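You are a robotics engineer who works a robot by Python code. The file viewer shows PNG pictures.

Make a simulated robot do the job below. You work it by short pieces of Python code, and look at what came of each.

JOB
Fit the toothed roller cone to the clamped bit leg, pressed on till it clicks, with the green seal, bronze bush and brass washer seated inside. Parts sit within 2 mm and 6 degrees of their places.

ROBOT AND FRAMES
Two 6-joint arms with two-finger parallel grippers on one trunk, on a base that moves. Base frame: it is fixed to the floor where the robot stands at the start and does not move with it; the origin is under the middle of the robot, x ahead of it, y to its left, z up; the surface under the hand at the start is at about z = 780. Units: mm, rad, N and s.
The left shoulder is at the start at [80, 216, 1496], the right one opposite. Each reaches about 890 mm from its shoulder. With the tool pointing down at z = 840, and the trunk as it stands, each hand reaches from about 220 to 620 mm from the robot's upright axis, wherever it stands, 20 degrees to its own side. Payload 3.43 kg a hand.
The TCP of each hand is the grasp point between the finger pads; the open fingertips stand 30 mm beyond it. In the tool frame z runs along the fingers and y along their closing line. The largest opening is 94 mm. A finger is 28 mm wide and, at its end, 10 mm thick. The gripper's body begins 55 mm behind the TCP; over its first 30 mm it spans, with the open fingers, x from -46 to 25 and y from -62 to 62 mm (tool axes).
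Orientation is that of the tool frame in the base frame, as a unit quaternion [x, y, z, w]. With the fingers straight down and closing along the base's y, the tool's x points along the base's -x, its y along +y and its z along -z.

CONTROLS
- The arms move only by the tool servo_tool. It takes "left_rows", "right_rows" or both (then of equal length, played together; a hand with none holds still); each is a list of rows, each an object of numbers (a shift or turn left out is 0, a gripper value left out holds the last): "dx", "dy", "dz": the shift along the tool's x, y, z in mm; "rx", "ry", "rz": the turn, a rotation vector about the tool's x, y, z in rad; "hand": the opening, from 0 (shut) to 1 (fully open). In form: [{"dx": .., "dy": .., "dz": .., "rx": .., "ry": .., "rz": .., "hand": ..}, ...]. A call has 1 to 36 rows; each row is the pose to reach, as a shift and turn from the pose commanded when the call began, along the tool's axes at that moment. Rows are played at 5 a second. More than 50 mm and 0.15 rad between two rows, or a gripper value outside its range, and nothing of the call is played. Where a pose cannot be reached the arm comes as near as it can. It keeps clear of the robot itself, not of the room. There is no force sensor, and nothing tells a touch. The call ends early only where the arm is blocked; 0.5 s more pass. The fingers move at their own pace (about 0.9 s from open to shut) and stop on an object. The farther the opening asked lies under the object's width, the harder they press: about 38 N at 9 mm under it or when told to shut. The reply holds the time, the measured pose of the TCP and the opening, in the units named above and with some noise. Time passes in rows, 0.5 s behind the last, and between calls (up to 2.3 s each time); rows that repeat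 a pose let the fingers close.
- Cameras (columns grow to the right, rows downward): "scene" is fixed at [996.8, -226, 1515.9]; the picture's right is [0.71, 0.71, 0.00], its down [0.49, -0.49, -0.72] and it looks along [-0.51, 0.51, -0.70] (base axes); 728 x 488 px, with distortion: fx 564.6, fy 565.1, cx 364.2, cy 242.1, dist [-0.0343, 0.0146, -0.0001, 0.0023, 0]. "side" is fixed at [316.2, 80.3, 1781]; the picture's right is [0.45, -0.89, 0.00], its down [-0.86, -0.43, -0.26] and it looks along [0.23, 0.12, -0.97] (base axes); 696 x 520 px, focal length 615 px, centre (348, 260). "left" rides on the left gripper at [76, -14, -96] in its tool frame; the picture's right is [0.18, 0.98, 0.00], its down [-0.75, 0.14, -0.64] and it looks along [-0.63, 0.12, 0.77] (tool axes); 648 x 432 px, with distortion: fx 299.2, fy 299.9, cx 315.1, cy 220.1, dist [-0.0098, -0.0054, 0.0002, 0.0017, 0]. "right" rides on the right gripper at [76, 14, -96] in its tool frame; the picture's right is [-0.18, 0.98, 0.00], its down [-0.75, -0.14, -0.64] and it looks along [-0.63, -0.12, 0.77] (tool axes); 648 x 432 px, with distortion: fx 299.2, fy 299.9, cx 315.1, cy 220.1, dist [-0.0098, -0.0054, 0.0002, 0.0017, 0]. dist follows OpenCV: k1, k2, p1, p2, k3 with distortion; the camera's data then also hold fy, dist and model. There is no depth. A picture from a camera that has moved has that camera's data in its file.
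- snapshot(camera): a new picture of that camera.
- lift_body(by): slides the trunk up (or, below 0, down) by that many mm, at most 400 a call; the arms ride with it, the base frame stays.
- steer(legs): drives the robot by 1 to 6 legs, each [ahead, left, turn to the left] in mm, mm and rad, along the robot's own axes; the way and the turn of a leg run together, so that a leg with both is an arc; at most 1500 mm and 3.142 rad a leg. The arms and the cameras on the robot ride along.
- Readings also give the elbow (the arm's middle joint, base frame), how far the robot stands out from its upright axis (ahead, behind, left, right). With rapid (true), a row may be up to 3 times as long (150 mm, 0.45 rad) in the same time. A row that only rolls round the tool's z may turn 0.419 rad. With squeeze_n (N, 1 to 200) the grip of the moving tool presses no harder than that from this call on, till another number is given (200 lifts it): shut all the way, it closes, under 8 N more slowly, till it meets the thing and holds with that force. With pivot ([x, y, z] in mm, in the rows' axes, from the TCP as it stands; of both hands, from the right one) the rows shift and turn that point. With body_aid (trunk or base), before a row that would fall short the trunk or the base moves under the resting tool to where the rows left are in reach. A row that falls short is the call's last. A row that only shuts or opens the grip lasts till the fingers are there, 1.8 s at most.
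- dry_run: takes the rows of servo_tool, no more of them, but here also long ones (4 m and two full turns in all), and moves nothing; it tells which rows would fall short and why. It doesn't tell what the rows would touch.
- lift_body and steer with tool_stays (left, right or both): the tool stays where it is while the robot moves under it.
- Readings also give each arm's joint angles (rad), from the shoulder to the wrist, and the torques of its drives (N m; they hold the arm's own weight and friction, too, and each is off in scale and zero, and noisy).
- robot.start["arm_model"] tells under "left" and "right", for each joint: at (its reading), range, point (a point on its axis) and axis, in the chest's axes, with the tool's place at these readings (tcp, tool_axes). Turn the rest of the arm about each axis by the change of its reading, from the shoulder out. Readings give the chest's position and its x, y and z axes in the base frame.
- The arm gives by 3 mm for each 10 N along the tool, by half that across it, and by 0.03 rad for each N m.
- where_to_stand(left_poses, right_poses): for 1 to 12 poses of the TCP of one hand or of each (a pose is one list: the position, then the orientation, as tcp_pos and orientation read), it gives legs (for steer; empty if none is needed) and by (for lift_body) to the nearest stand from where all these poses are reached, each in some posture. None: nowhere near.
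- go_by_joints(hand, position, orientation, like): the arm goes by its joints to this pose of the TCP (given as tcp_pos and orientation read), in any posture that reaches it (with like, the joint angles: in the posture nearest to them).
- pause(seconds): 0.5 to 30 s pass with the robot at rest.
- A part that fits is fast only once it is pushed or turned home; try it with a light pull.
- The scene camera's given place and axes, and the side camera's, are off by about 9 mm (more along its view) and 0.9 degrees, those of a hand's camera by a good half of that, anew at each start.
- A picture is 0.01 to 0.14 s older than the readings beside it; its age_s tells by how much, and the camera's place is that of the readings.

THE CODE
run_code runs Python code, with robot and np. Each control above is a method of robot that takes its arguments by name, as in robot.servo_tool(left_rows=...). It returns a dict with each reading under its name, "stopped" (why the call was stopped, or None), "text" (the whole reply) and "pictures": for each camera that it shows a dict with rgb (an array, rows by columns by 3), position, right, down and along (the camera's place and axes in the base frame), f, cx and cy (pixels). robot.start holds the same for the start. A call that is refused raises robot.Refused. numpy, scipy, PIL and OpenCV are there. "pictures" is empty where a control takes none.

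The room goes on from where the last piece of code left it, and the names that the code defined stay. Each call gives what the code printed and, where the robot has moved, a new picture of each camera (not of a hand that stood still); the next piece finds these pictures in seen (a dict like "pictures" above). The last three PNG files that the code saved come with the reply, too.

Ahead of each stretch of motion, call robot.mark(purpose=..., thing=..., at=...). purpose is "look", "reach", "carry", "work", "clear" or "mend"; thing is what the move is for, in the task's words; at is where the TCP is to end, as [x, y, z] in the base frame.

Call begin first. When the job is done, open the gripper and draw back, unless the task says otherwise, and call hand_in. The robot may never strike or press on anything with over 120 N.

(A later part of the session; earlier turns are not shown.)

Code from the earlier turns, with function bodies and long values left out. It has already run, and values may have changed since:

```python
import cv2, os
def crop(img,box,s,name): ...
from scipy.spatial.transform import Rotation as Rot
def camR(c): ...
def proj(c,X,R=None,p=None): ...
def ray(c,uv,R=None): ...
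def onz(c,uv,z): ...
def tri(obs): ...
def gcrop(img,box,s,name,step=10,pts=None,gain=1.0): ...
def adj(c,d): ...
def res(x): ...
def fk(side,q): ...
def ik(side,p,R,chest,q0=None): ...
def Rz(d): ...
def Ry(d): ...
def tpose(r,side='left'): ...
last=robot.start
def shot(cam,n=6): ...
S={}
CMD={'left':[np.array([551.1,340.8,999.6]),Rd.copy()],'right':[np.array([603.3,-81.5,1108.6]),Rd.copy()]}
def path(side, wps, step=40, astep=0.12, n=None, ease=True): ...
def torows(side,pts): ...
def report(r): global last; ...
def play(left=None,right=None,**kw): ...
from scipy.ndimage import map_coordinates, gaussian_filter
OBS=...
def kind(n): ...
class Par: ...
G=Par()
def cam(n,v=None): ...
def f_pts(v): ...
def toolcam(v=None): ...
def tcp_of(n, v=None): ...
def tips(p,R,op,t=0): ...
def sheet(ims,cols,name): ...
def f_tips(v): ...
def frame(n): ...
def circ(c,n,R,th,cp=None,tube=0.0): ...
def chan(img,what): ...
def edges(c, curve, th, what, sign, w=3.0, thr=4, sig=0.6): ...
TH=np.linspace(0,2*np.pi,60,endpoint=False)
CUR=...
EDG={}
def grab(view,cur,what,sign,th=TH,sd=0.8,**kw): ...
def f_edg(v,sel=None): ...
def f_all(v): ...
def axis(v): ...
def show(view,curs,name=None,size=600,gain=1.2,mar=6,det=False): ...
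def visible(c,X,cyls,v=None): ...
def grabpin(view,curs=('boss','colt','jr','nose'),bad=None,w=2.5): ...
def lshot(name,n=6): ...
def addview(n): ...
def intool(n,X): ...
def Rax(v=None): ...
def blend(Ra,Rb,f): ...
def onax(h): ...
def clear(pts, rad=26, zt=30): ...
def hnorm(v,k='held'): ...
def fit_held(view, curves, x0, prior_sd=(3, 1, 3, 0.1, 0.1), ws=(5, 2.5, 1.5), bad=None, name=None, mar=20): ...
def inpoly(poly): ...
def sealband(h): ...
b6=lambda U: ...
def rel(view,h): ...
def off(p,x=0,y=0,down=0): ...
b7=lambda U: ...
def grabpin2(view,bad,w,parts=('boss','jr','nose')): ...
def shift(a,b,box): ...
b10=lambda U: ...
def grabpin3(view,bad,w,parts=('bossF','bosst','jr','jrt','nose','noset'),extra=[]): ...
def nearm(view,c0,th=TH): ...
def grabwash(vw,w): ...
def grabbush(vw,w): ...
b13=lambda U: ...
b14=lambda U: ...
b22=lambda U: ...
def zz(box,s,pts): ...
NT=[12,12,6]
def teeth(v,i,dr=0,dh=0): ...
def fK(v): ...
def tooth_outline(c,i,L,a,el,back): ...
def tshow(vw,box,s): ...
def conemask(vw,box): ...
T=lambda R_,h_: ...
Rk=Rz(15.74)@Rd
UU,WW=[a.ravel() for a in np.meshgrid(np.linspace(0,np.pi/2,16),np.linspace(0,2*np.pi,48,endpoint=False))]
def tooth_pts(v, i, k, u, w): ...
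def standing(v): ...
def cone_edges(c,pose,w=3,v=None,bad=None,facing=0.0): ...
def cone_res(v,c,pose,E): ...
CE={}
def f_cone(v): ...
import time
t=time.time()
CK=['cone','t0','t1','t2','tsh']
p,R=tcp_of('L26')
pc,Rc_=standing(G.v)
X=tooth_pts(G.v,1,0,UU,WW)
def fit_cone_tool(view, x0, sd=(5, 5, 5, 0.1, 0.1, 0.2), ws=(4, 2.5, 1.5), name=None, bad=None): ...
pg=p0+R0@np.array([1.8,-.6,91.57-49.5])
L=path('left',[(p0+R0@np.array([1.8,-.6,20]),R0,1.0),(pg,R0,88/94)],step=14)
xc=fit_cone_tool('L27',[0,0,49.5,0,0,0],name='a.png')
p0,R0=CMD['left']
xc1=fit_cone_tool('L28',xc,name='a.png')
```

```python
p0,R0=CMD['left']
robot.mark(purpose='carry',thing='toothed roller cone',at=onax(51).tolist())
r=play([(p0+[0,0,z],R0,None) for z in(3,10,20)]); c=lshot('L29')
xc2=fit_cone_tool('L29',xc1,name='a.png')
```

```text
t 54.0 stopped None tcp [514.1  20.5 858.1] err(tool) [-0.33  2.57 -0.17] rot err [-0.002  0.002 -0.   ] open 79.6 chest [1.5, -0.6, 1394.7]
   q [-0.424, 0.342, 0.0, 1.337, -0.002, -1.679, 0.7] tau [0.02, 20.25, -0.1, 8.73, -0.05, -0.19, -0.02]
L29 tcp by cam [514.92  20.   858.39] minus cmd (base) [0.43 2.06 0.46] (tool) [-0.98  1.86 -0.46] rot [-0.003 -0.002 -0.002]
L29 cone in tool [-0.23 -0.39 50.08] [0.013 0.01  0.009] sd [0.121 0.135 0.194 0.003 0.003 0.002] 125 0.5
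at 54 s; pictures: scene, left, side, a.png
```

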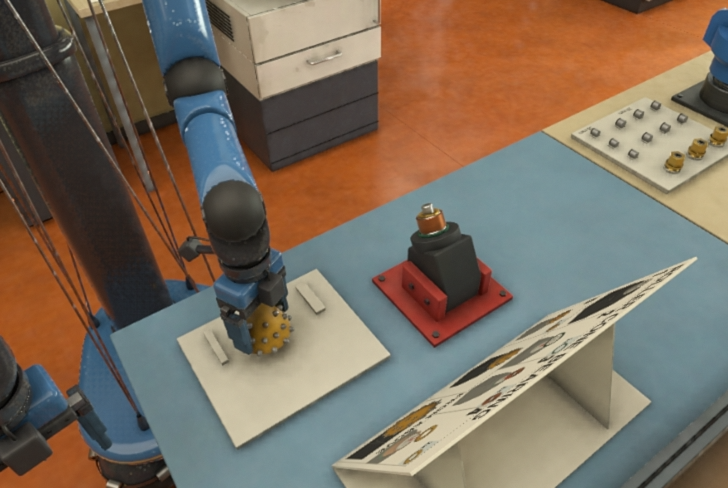

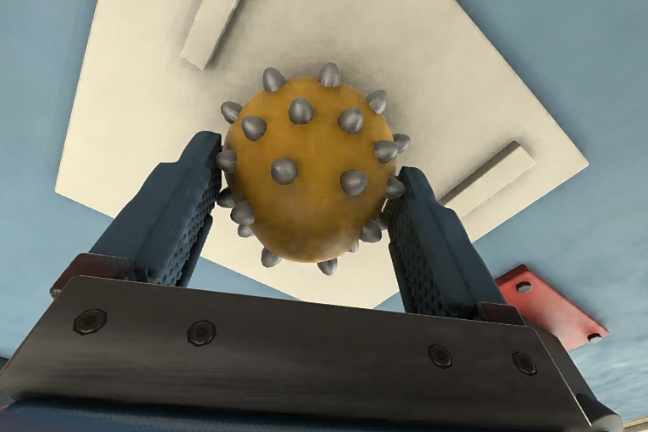

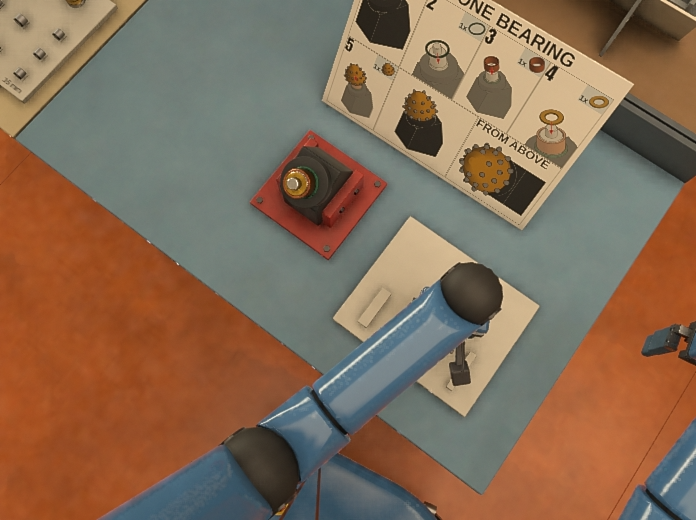

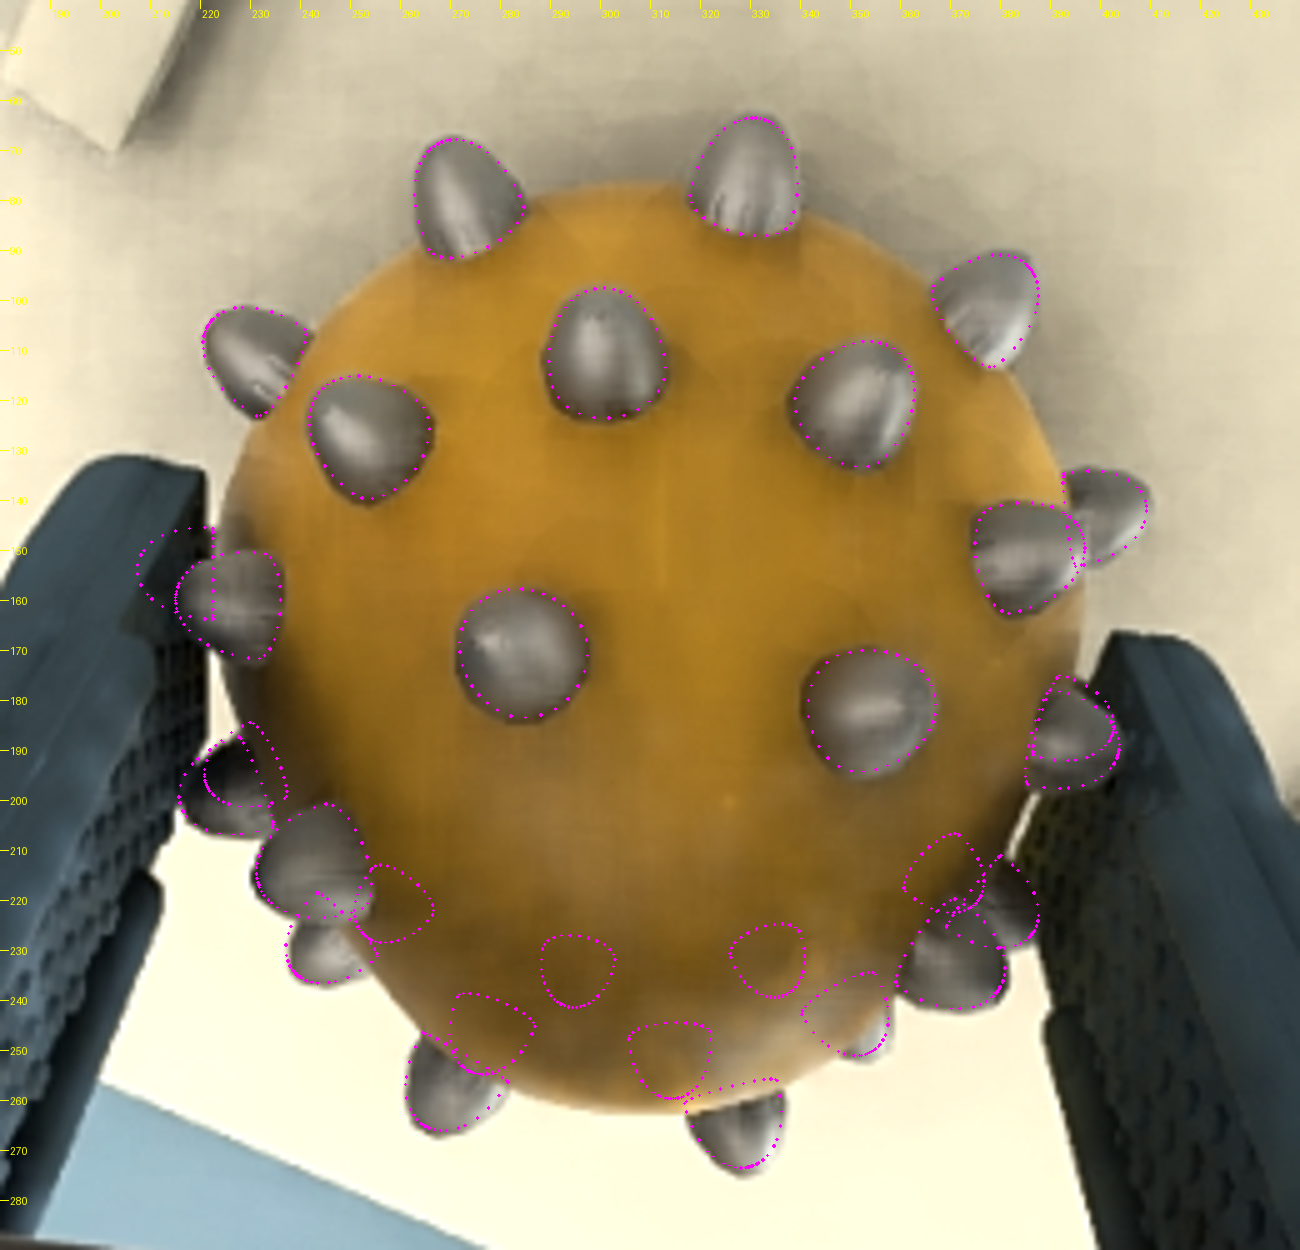

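```python
p0,R0=CMD['left']; Rc=Rax()@Rot.from_rotvec([-.002,-.005,0]).as_matrix()
tgt=off(onax(106),0.25+.6,.3-1.7,0)
L=path('left',[([517,55,908],blend(R0,Rc,.12),None),([536,195,976],blend(R0,Rc,.78),None),(tgt,Rc,None)],step=30,astep=.09)
def clear2(pts):
    a=axis(G.v); out=[]
    for p,R,h in pts:
        X=p+np.r_[np.c_[41*np.cos(TH),41*np.sin(TH),np.full(60,50)],np.c_[48*np.cos(TH),48*np.sin(TH),np.full(60,40)]]@R.T-G.v['boss']; hh=X@a; rr=np.linalg.norm(X-np.outer(hh,a),axis=1); j=rr.argmin()
        out.append((round(float(rr.min())),round(float(hh[rr<rr.min()+25].min()))))
    return out
print(len(L),clear2(L))
r=play(L); c=lshot('L30'); S['scene30']=shot('scene'); S['side30']=shot('side')
xc3=fit_cone_tool('L30',xc2)
gcrop(S['L30']['rgb'],(200,0,430,150),7,'a.png',gain=1.6,pts=proj(cam('L30'),CUR['bosst'](G.v,None,TH)))
gcrop(S['scene30']['rgb'],(380,140,480,255),10,'b.png',gain=1.2)
```

```text
15 [(251, -61), (240, -47), (226, -33), (208, -18), (186, -5), (161, 10), (134, 23), (106, 34), (79, 42), (53, 47), (29, 50), (6, 53), (8, 55), (26, 56), (40, 56)]
t 58.2 stopped None tcp [555.1 312.7 985.5] err(tool) [-1.19  0.52  0.69] rot err [ 0.     0.005 -0.002] open 79.6 chest [2.3, 0.8, 1395.0]
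   q [0.297, 0.161, 0.0, 1.916, 0.227, -1.6, -0.408] tau [0.46, 16.89, -0.15, 10.54, 0.61, 1.58, 0.06]
L30 tcp by cam [554.96 313.03 985.69] minus cmd (base) [1.3  0.6  0.19] (tool) [-1.11  0.81  0.43] rot [ 0.     0.005 -0.001]
L30 cone in tool [-0.14  0.06 49.98] [0.006 0.013 0.003] sd [0.128 0.157 0.224 0.003 0.004 0.002] 120 0.52
at 58 s; pictures: scene, left, side, a.png, b.png
```

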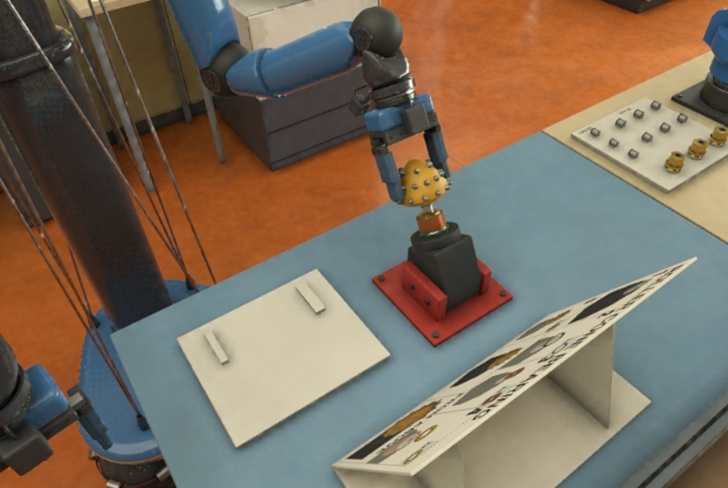

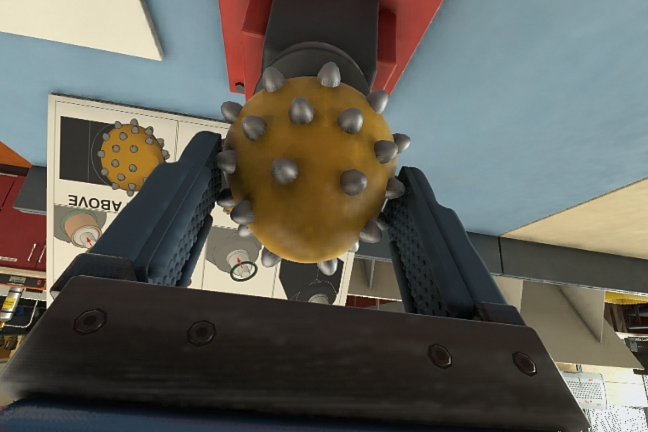

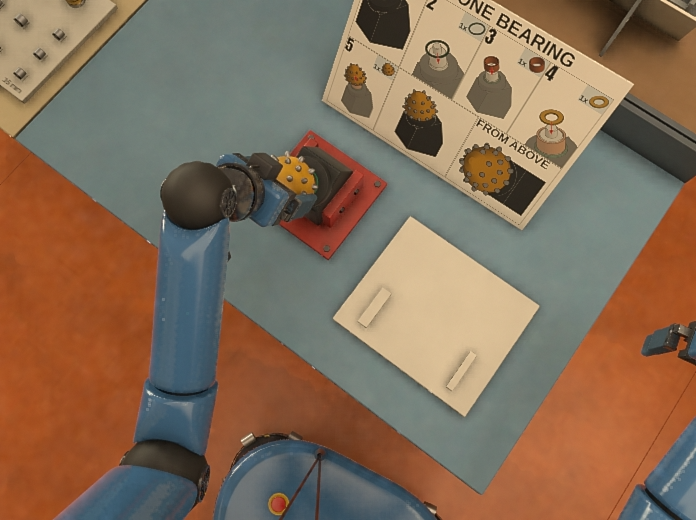

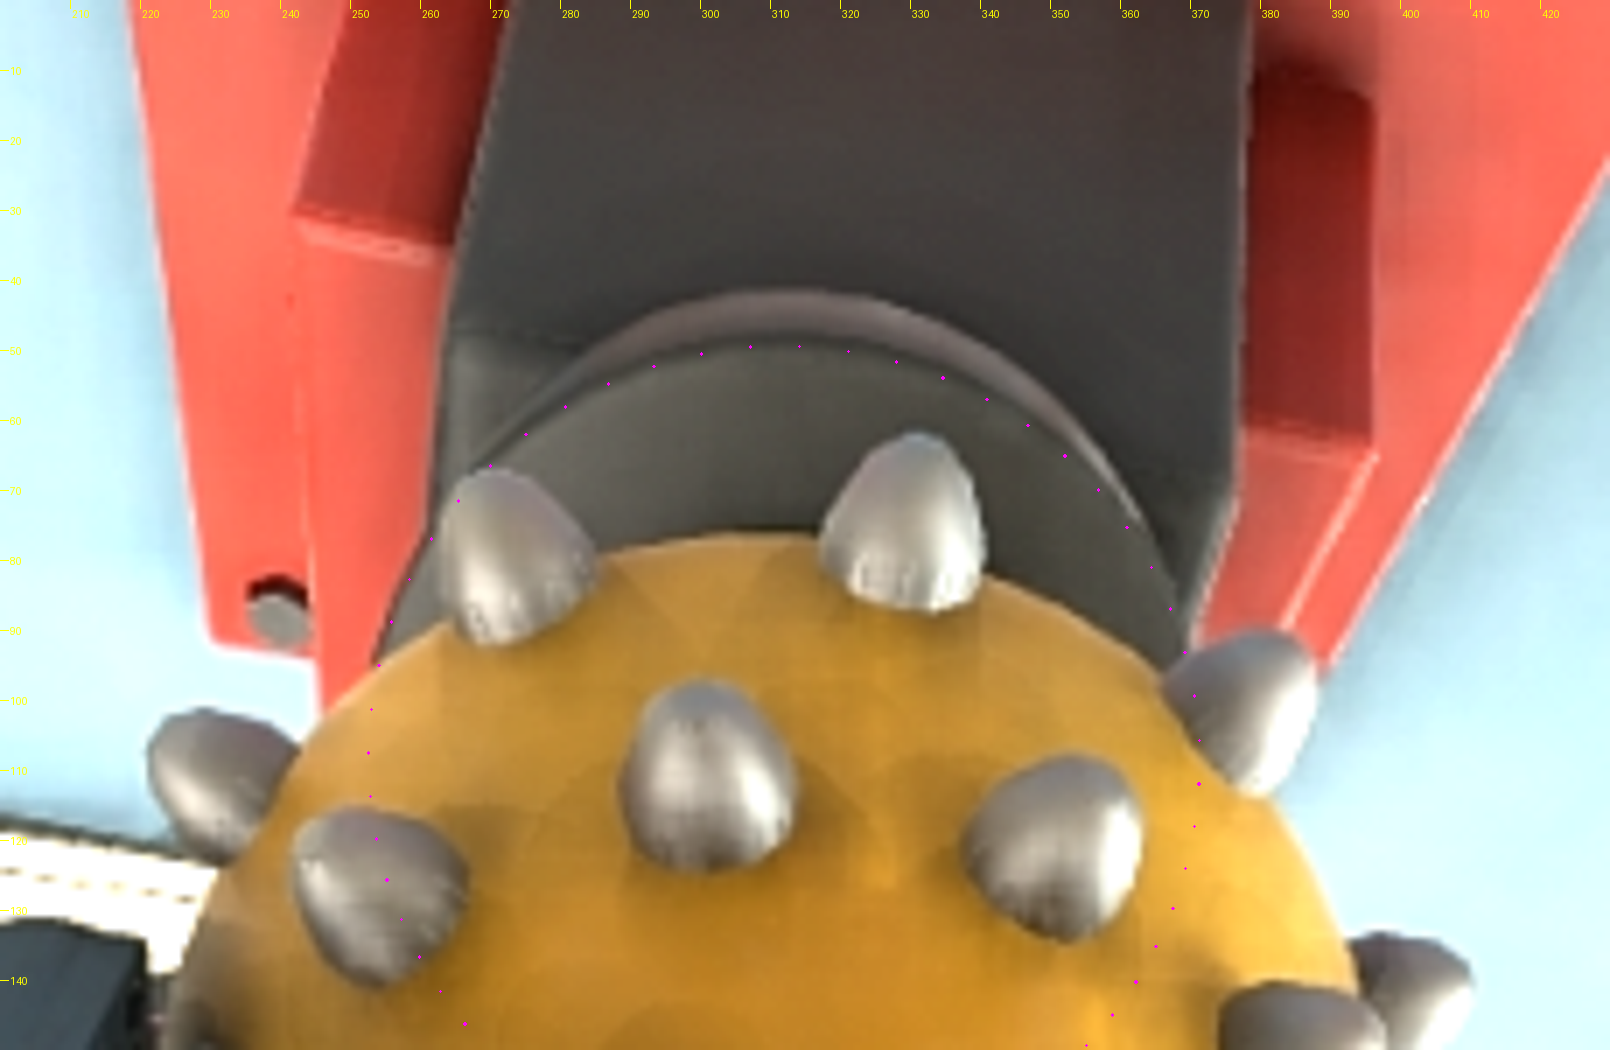

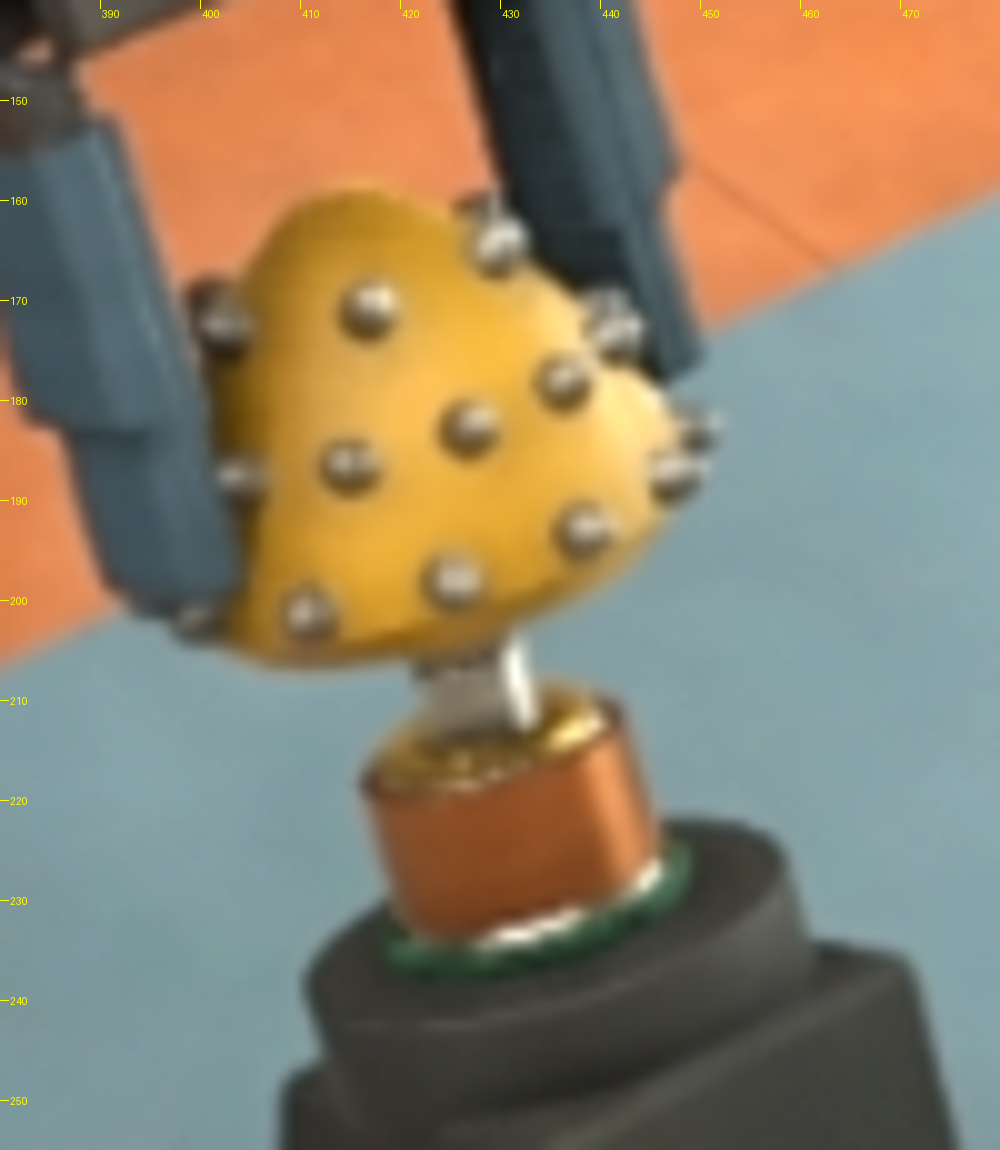

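```python
def track(a,uv,b,guess,r=11):
    A=cv2.cvtColor(S[a]['img'],cv2.COLOR_RGB2GRAY); B=cv2.cvtColor(S[b]['img'],cv2.COLOR_RGB2GRAY); x0,y0=int(uv[0])-r,int(uv[1])-r
    W=np.array([[1,0,x0+guess[0]-uv[0]],[0,1,y0+guess[1]-uv[1]]],np.float32)
    cc,W=cv2.findTransformECC(A[y0:y0+2*r,x0:x0+2*r].copy(),B,W,cv2.MOTION_TRANSLATION,(3,200,1e-6),None,3)
    return tuple(W@np.array([uv[0]-x0,uv[1]-y0,1.]))
Rn=Rk.T@Rot.from_euler('z',np.radians(-14.26)).as_matrix()
def cone_world(view,x,v=None):
    p,R=tcp_of(view,v); return p+R@x[:3],R@Rot.from_rotvec(x[3:]).as_matrix()@Rn
def crel(pose):
    A=Rax(); out=[]
    for h in(0,5,33):
        d=(pose[0]+h*pose[1][:,2]-G.v['boss'])@A; out.append([d[0],d[1],-d[2]-h])
    return np.array(out).round(2).tolist(),(pose[1][:,2]@A)[:2].round(4)
def conesil(view):
    I=S[view]['img']; y=(I[...,0]-I[...,2])/(I.sum(2)+10)>.2; lum=I.mean(2)>0
    c=toolcam(); m=np.zeros(I.shape[:2],np.uint8); x=XC; p,R=x[:3],Rot.from_rotvec(x[3:]).as_matrix()@Rn
    cv2.fillConvexPoly(m,cv2.convexHull(proj(c,p+np.concatenate([np.c_[R_*np.cos(TH),R_*np.sin(TH),np.full(60,h)] for R_,h in((39,0),(41,6),(41,13),(34,31),(23,50),(8,70))])@R.T).round().astype(np.int32)),1)
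    for i in range(3):
        for k in range(NT[i]): cv2.fillConvexPoly(m,cv2.convexHull(proj(c,p+tooth_pts(G.v,i,k,UU,WW)@R.T).round().astype(np.int32)),1)
    m=cv2.dilate(m,np.ones((7,7),np.uint8)); return lambda U:(m[np.clip(U[:,1].astype(int),0,431),np.clip(U[:,0].astype(int),0,647)]>0)|(U[:,1]>128)
XC=np.array([-.2,-.15,50.0,.006,.008,.006]); bc=conesil('L30')
def locate(view,sv,dv,x=None):
    x=XC if x is None else x
    OBS[view]=dict(tFL=track('L6',OBS['L6']['tFL'],view,proj(cam(view),G.v['tFL'])[0]))
    sel=lambda a,b:a==view
    f1=lambda v:np.r_[(proj(cam(view,v),v['tFL'])[0]-OBS[view]['tFL'])/.5,f_edg(v,sel) if any(a==view and len(EDG[a,b][0]) for a,b in EDG) else []]
    for w in(3,2,1.5):
        grabpin3(view,bc,w,parts=('bossF','bosst')); G.solve(f1,keys=['e_'+view])
    print(view,'hand camera only:',crel(cone_world(view,x)),'n',sum(len(EDG[a,b][0]) for a,b in EDG if a==view))
    # free pose from the fixed cameras
    H=Par(); H.add('d',np.zeros(6),[3,3,3,.01,.01,.01]); P0=cone_world(view,x); pose=lambda d:(P0[0]+d[:3],Rot.from_rotvec(d[3:]).as_matrix()@P0[1])
    for w in(1.8,1.2):
        Es={k:cone_edges(cam(k),pose(H.v['d']),w=w,facing=.45) for k in(sv,dv)}; Es={k:E for k,E in Es.items() if len(E)}
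        H.solve(lambda v:np.concatenate([cone_res(G.v,cam(k),pose(v['d']),E)/.5 for k,E in Es.items()]))
    print('   fixed cameras:',crel(pose(H.v['d'])),{k:len(E) for k,E in Es.items()},H.sd['d'][:3].round(2))
    return Es
Es=locate('L30','scene30','side30')
sheet([gcrop(S['scene30']['rgb'],(385,150,465,215),11,None,pts=Es['scene30'][:,4:6]),gcrop(S['side30']['rgb'],(260,140,335,205),11,None,pts=Es['side30'][:,4:6])],2,'a.png')
```

```text
L30 hand camera only: ([[-0.57, -1.14, 55.38], [-0.6, -1.12, 55.38], [-0.82, -0.98, 55.37]], array([-0.008,  0.005])) n 29
   fixed cameras: ([[-1.43, -1.11, 57.44], [-1.5, -1.11, 57.44], [-1.89, -1.1, 57.44]], array([-0.014,  0.001])) {'scene30': 76, 'side30': 49} [0.39 0.35 0.25]
at 58 s; pictures: a.png
```

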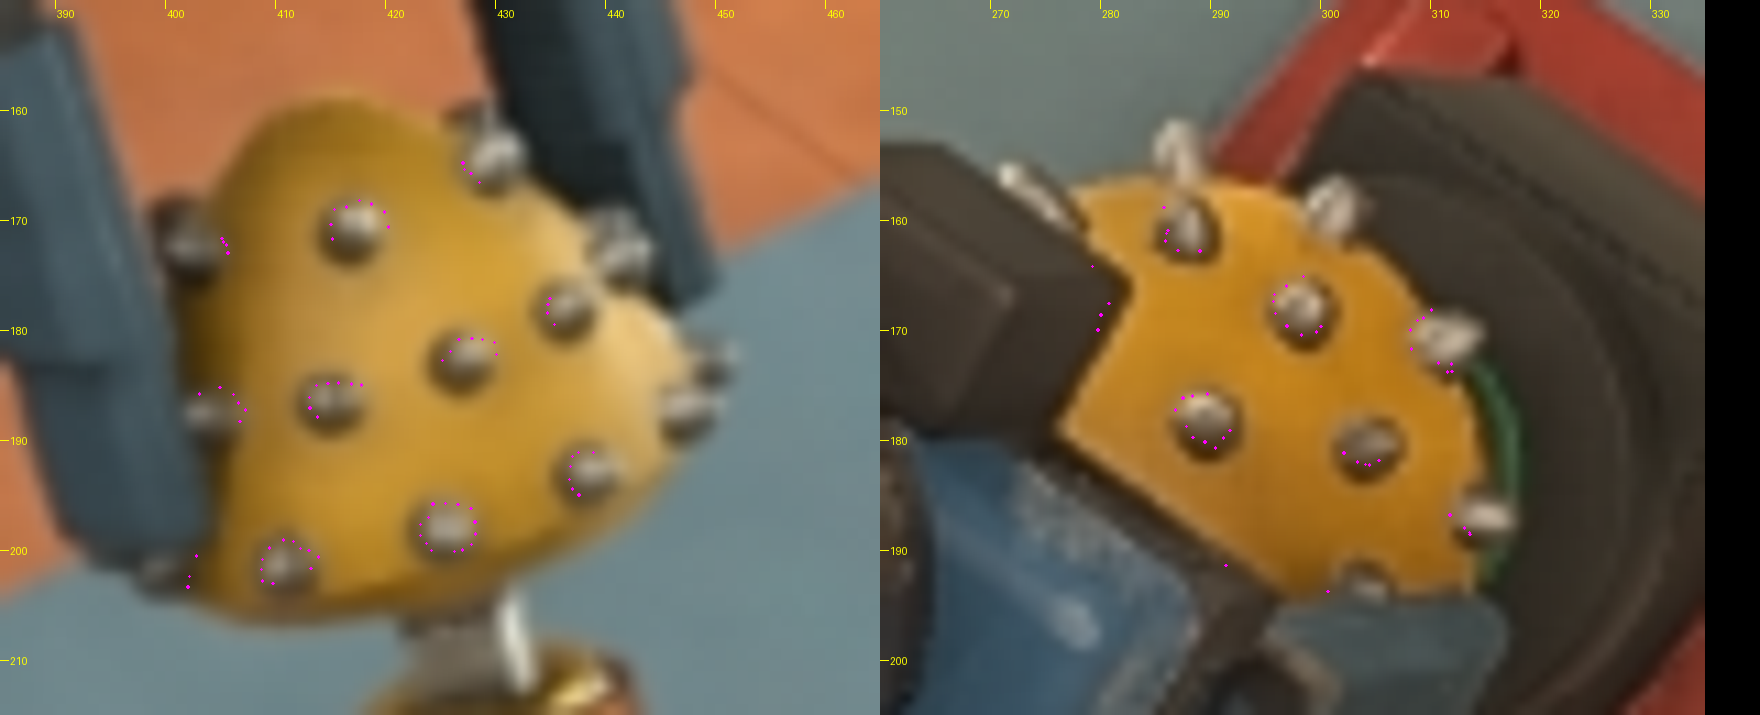

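```python
import inspect
_old_cone_edges=cone_edges
def cone_edges(c,pose,w=3,v=None,bad=None,facing=0.0):
    if c['f']<400: return _old_cone_edges(c,pose,w,v,bad,facing)
    v=G.v if v is None else v; p,R=pose; I=c['img']; F=gaussian_filter(I[...,0]-I[...,2],.4); out=[]
    for i in range(3):
        for k in range(NT[i]):
            X=p+tooth_pts(v,i,k,UU,WW)@R.T; ax=X[UU>1.5].mean(0)-X[UU==0].mean(0); ax/=np.linalg.norm(ax); vd=c['position']-X.mean(0); vd/=np.linalg.norm(vd)
            if ax@vd<max(facing,.55): continue
            U=proj(c,X); h=cv2.convexHull(U.astype(np.float32),returnPoints=False).ravel(); Uh=U[h]
            nr=Uh-Uh.mean(0); nr/=np.linalg.norm(nr,axis=1)[:,None]
            sel=np.unique([np.argmax(nr@[np.cos(a),np.sin(a)]) for a in np.linspace(0,6.283,12,endpoint=False)]); h,Uh,nr=h[sel],Uh[sel],nr[sel]
            s=np.arange(-w,w+.01,.05); Q=Uh[:,None]+s[None,:,None]*nr[:,None]; at=lambda Q:map_coordinates(F,[Q[...,1]-.5,Q[...,0]-.5],order=3,mode='nearest')
            g=at(Q+.6*nr[:,None])-at(Q-.6*nr[:,None]); j=g.argmax(1); q=Q[np.arange(len(h)),j]
            ok=(g.max(1)>20)&(j>0)&(j<len(s)-1)&(at(q+1.5*nr)>85)
            if ok.sum()>=9:
                for m in np.nonzero(ok)[0]: out.append([i,k,UU[h[m]],WW[h[m]],*q[m],*nr[m]])
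    return np.array(out)
Es=locate('L30','scene30','side30')
p0,R0=CMD['left']; R1=R0@Rot.from_rotvec([-.002,-.007,0]).as_matrix(); piv=np.array([0,0,50.])
pt=off(p0+R0@piv,.9,1.2,21.5)-R1@piv
r=play(path('left',[(pt,R1,None)],step=7)); c=lshot('L31'); S['scene31']=shot('scene'); S['side31']=shot('side')
fit_cone_tool('L31',XC); Es=locate('L31','scene31','side31')
sheet([gcrop(S['scene31']['rgb'],(390,160,470,250),10,None,pts=Es['scene31'][:,4:6]),gcrop(S['L31']['rgb'],(230,20,400,130),6,None,gain=1.6,pts=proj(cam('L31'),CUR['bosst'](G.v,None,TH)))],2,'a.png')
```

```text
L30 hand camera only: ([[-0.58, -1.16, 55.38], [-0.61, -1.13, 55.38], [-0.83, -1.0, 55.38]], array([-0.008,  0.005])) n 29
   fixed cameras: ([[0.12, -0.99, 57.61], [0.09, -1.0, 57.61], [-0.06, -1.06, 57.61]], array([-0.005, -0.002])) {'scene30': 75, 'side30': 36} [0.46 0.42 0.23]
t 59.5 stopped None tcp [564.3 314.  966.5] err(tool) [-0.62  2.31  0.07] rot err [-0.001  0.004 -0.003] open 79.6 chest [2.4, 0.9, 1395.0]
   q [0.293, 0.161, 0.0, 1.848, 0.227, -1.527, -0.422] tau [0.28, 17.39, -0.01, 11.44, 0.71, 1.71, -0.01]
L31 tcp by cam [562.22 314.65 966.61] minus cmd (base) [-1.12  2.82  0.37] (tool) [ 1.19  2.59 -1.12] rot [ 0.001  0.004 -0.003]
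L31 cone in tool [-0.12  0.21 49.78] [0.003 0.011 0.001] sd [0.122 0.149 0.192 0.003 0.003 0.002] 122 0.52
L31 hand camera only: ([[1.69, 1.87, 35.74], [1.7, 1.89, 35.74], [1.71, 1.98, 35.74]], array([0.001, 0.004])) n 17
   fixed cameras: ([[2.01, 1.46, 36.62], [2.02, 1.45, 36.62], [2.07, 1.39, 36.62]], array([ 0.002, -0.002])) {'scene31': 73, 'side31': 47} [0.41 0.41 0.22]
at 60 s; pictures: scene, left, side
```

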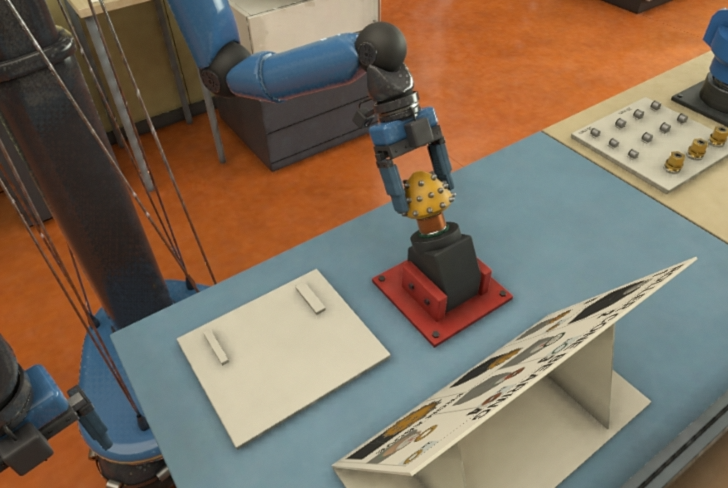

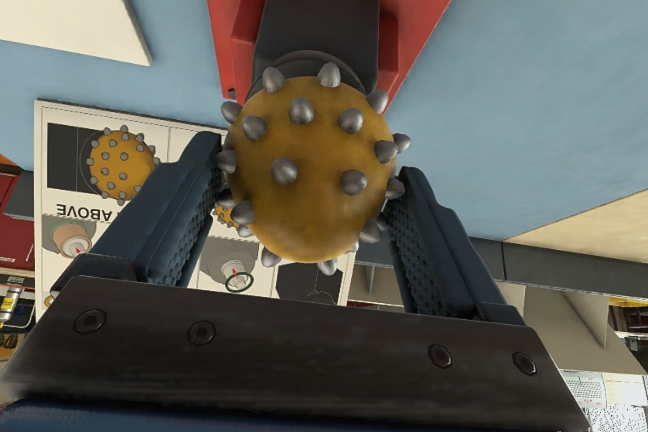

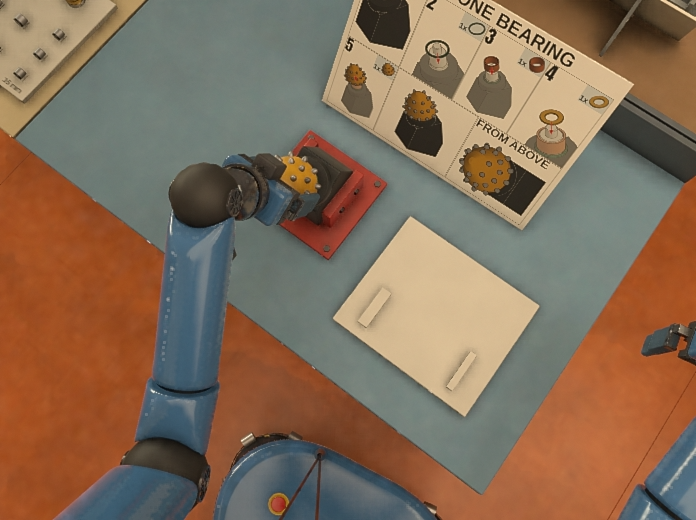

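```python
p0,R0=CMD['left']
r=play([(off(p0,-.9,-.8,1.5),R0,None),(off(p0,-1.3,-1.3,4),R0,None)]); c=lshot('L32'); S['scene32']=shot('scene'); S['side32']=shot('side')
Es=locate('L32','scene32','side32')
sheet([gcrop(S['scene32']['rgb'],(390,160,470,250),9,None,pts=Es['scene32'][:,4:6]),gcrop(S['L32']['rgb'],(230,20,400,130),5,None,gain=1.6,pts=proj(cam('L32'),CUR['bosst'](G.v,None,TH)))],2,'a.png')
```

```text
t 60.5 stopped None tcp [567.2 312.  963.9] err(tool) [-0.8   2.15 -0.08] rot err [0.002 0.002 0.001] open 79.6 chest [2.3, 0.9, 1395.0]
   q [0.288, 0.162, 0.0, 1.836, 0.227, -1.51, -0.421] tau [0.44, 17.33, 0.17, 10.79, 0.79, 1.74, -0.06]
L32 tcp by cam [566.09 312.14 963.65] minus cmd (base) [-0.1   2.15  0.23] (tool) [ 0.29  2.1  -0.43] rot [ 0.     0.    -0.001]
L32 hand camera only: ([[-0.15, 0.52, 31.05], [-0.13, 0.53, 31.05], [-0.02, 0.6, 31.05]], array([0.004, 0.003])) n 17
   fixed cameras: ([[0.34, 0.35, 32.62], [0.36, 0.34, 32.62], [0.53, 0.28, 32.62]], array([ 0.006, -0.002])) {'scene32': 73, 'side32': 48} [0.41 0.41 0.22]
at 60 s; pictures: scene, left, side, a.png
```

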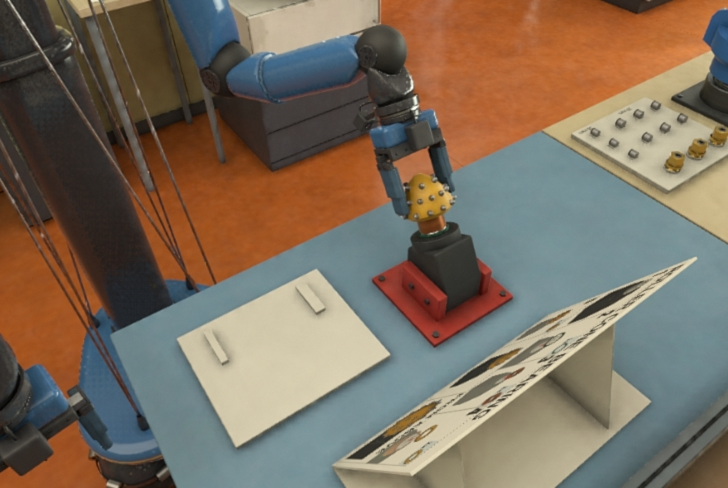

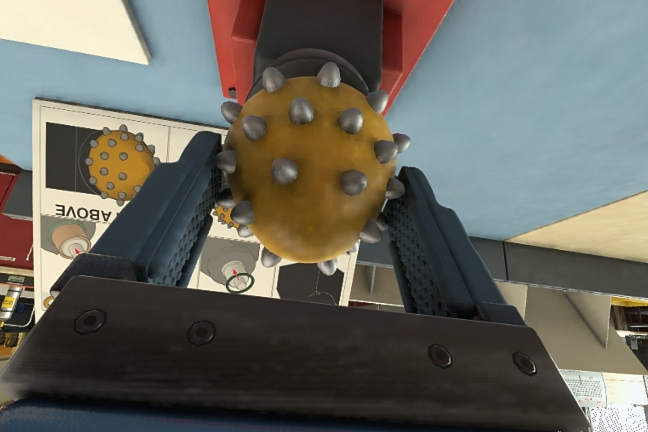

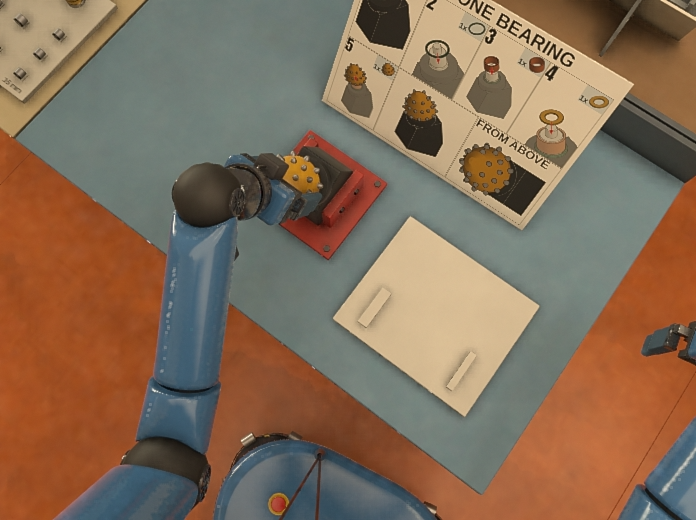

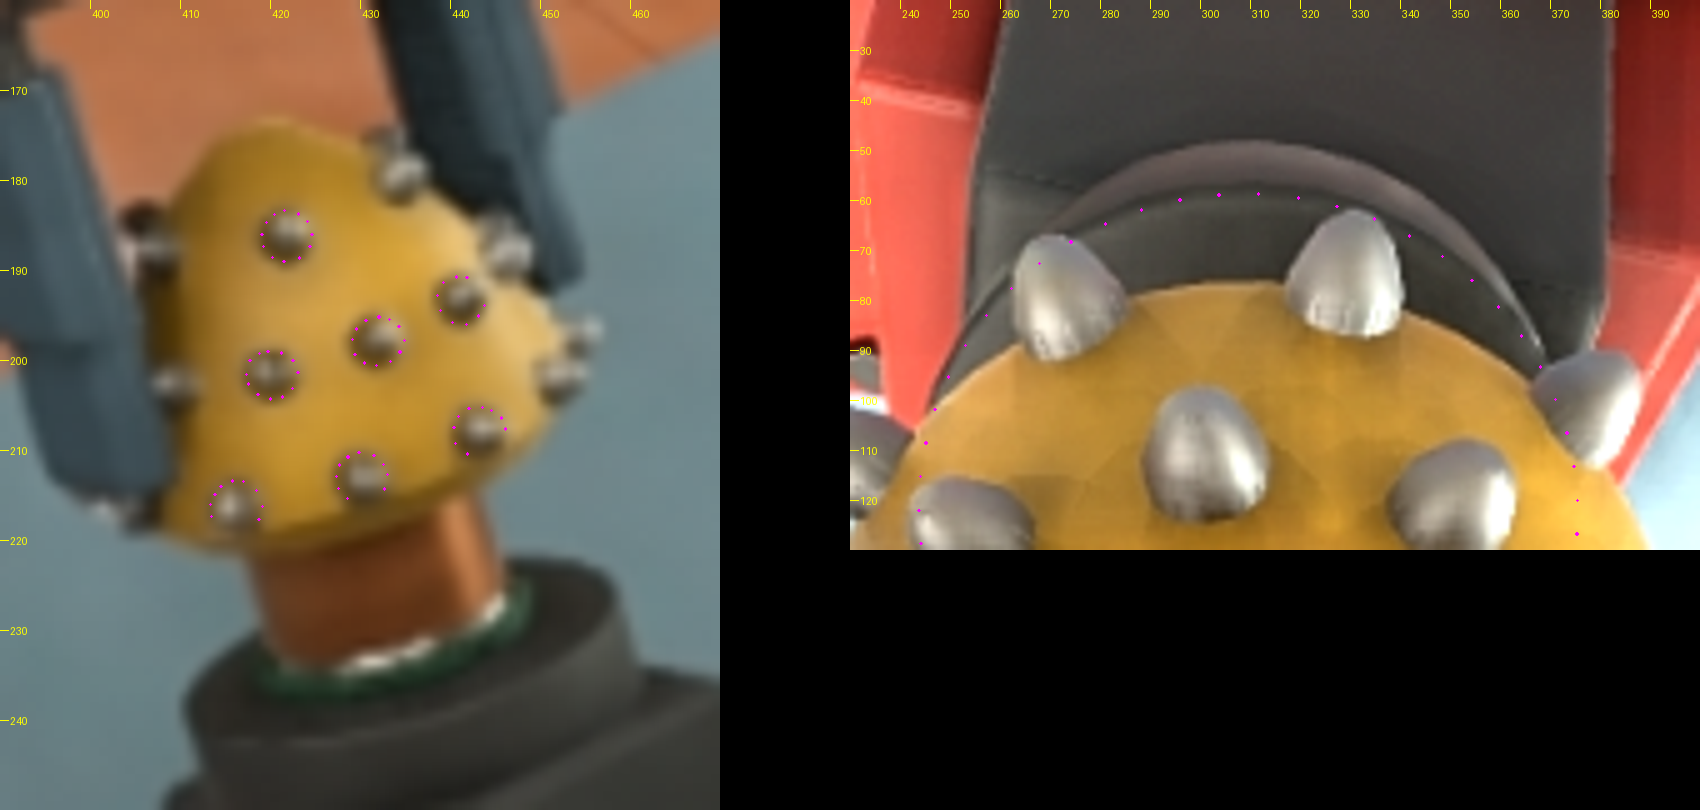

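```python
p0,R0=CMD['left']
robot.mark(purpose='work',thing='toothed roller cone',at=onax(51).tolist())
r=play([(off(p0,0,-.2,z),R0,None) for z in(2,4.5,7,9.5,12)]); c=lshot('L33'); S['scene33']=shot('scene'); S['side33']=shot('side')
fit_cone_tool('L33',XC); Es=locate('L33','scene33','side33')
sheet([gcrop(S['scene33']['rgb'],(390,165,470,255),9,None,pts=Es['scene33'][:,4:6]),gcrop(S['L33']['rgb'],(230,20,400,130),5,None,gain=1.6,pts=proj(cam('L33'),CUR['bosst'](G.v,None,TH)))],2,'a.png')
```

```text
t 61.7 stopped None tcp [573.2 309.5 953.4] err(tool) [-1.07  0.94  0.19] rot err [0.002 0.002 0.001] open 79.6 chest [2.4, 0.8, 1395.0]
   q [0.281, 0.168, 0.0, 1.794, 0.223, -1.475, -0.422] tau [1.01, 18.21, 0.15, 10.37, 0.72, 1.63, -0.01]
L33 tcp by cam [571.63 310.51 953.96] minus cmd (base) [-0.41  1.76  0.95] (tool) [ 0.13  1.67 -1.17] rot [ 0.    -0.001 -0.   ]
L33 cone in tool [-0.15  0.15 49.53] [0.003 0.009 0.002] sd [0.118 0.146 0.178 0.003 0.003 0.002] 130 0.52
L33 hand camera only: ([[0.35, 0.0, 19.7], [0.38, 0.01, 19.7], [0.52, 0.08, 19.7]], array([0.005, 0.002])) n 7
   fixed cameras: ([[0.42, 0.0, 20.59], [0.46, -0.01, 20.59], [0.66, -0.09, 20.59]], array([ 0.007, -0.003])) {'scene33': 73, 'side33': 47} [0.41 0.41 0.22]
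at 62 s; pictures: scene, left, side, a.png
```

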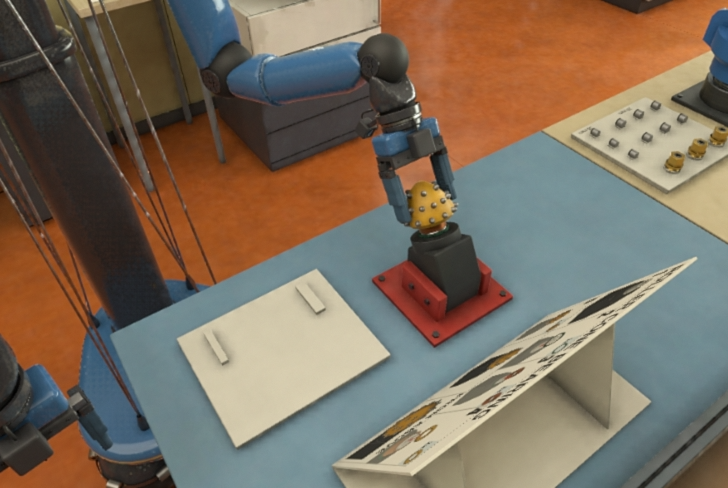

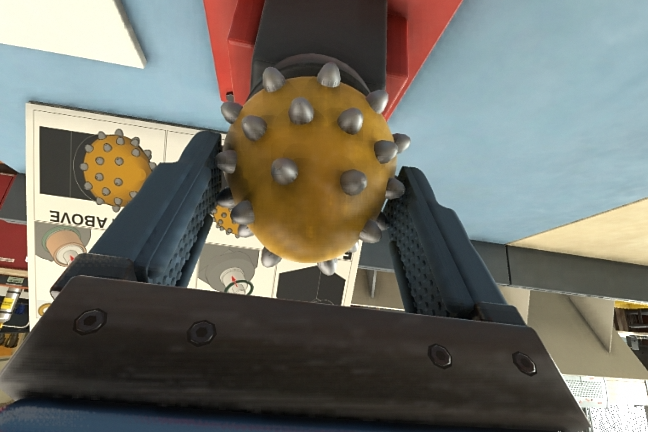

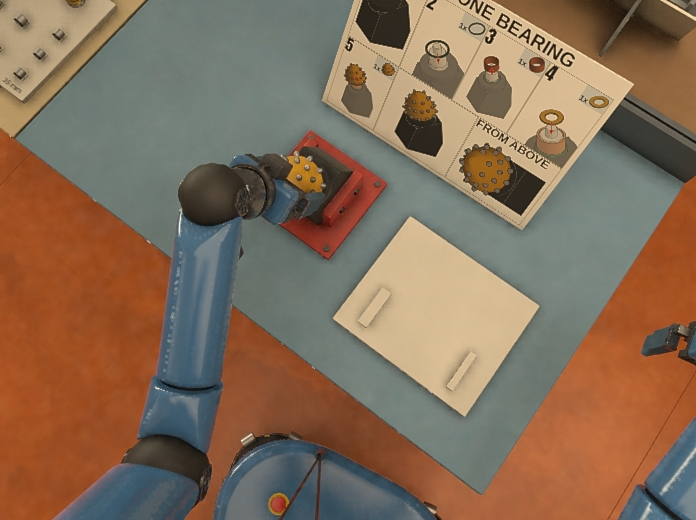

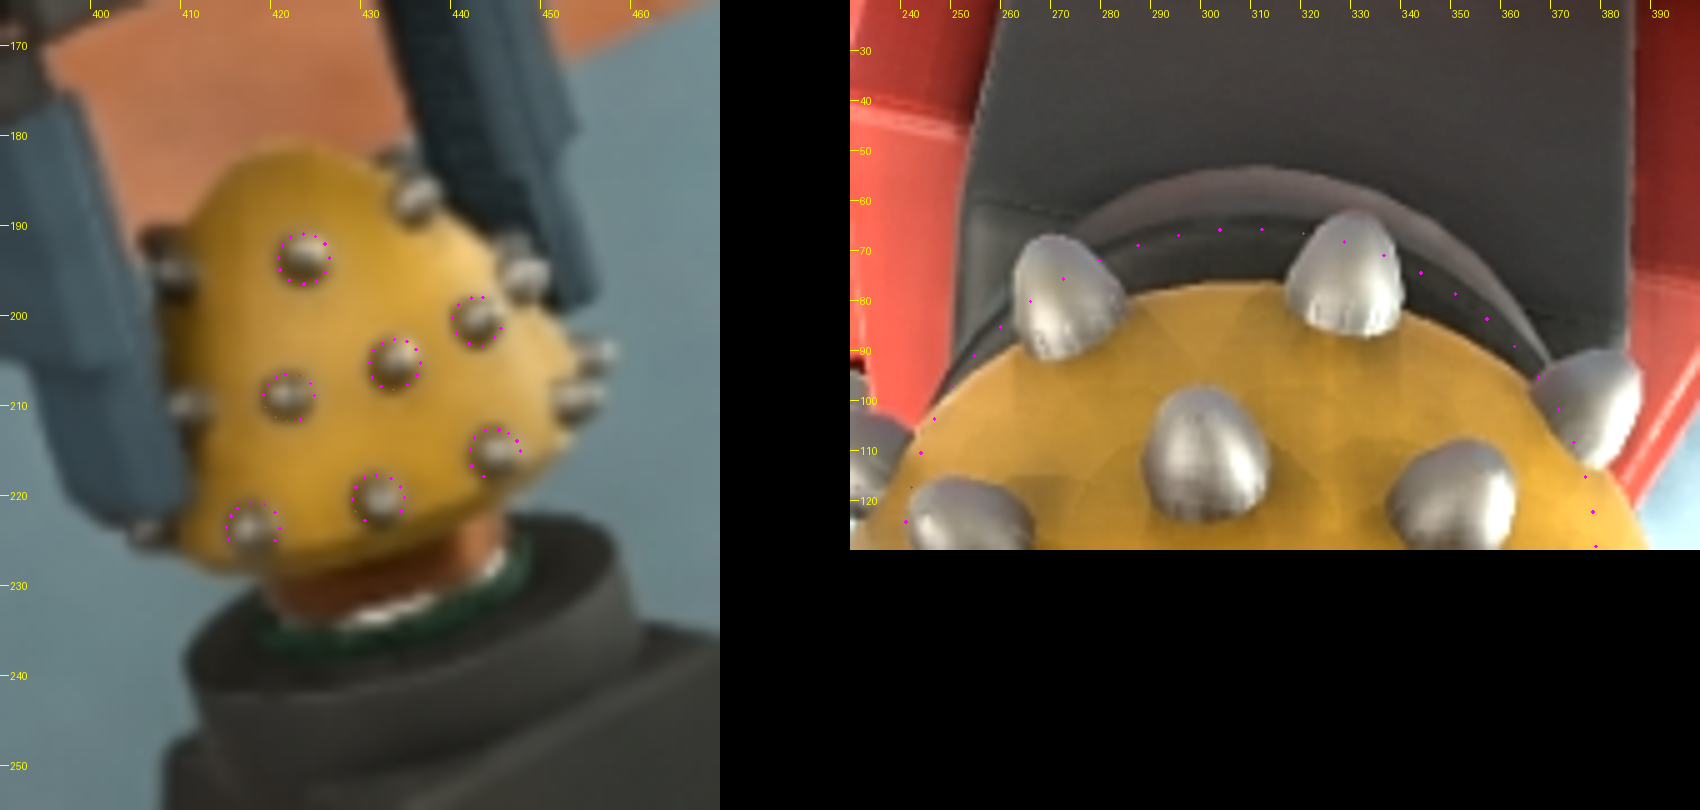

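```python
def lag(): return -(CMD['left'][1].T@(tpose(last)[0]-CMD['left'][0]))[2]
p0,R0=CMD['left']
r=play([(off(p0,-.2,0,z),R0,None) for z in(3,6,9,12)]); print('lag',lag())
if lag()<2.5:
    p0,R0=CMD['left']; r=play([(off(p0,0,0,z),R0,None) for z in(2.5,5,7.5)]); print('lag',lag())
c=lshot('L34'); S['scene34']=shot('scene'); S['side34']=shot('side')
fit_cone_tool('L34',XC); Es=locate('L34','scene34','side34')
sheet([gcrop(S['scene34']['rgb'],(390,170,470,260),9,None,gain=1.2),gcrop(S['L34']['rgb'],(230,20,400,130),5,None,gain=1.6)],2,'a.png')
```

```text
t 62.8 stopped None tcp [578.7 310.4 942.6] err(tool) [-0.04  2.79  0.17] rot err [0.002 0.002 0.001] open 79.6 chest [2.2, 0.8, 1395.0]
   q [0.274, 0.173, 0.0, 1.752, 0.222, -1.435, -0.424] tau [0.56, 18.73, -0.03, 10.76, 0.5, 1.48, 0.02]
lag -0.16580063553436586
t 63.6 stopped None tcp [581.4 309.3 937.1] err(tool) [ 0.22  2.19 -1.15] rot err [ 0.001  0.002 -0.001] open 79.6 chest [1.8, 0.6, 1395.1]
   q [0.272, 0.18, 0.0, 1.724, 0.223, -1.419, -0.428] tau [1.49, 17.04, 0.3, 9.56, 0.41, 1.71, -0.07]
lag 1.1506608581913638
L34 tcp by cam [581.68 309.95 938.51] minus cmd (base) [-0.1   2.93  2.3 ] (tool) [-0.64  2.88 -2.28] rot [ 0.001 -0.002  0.   ]
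L34 cone in tool [-0.24 -0.14 49.58] [0.009 0.008 0.006] sd [0.121 0.143 0.193 0.003 0.003 0.002] 125 0.51
L34 hand camera only: ([[-0.12, 0.52, 1.19], [-0.1, 0.54, 1.19], [0.05, 0.65, 1.19]], array([0.005, 0.004])) n 0
   fixed cameras: ([[0.57, 0.21, 2.51], [0.59, 0.22, 2.51], [0.69, 0.26, 2.51]], array([0.004, 0.001])) {'scene34': 55, 'side34': 36} [0.46 0.44 0.26]
at 64 s; pictures: scene, left, side, a.png
```

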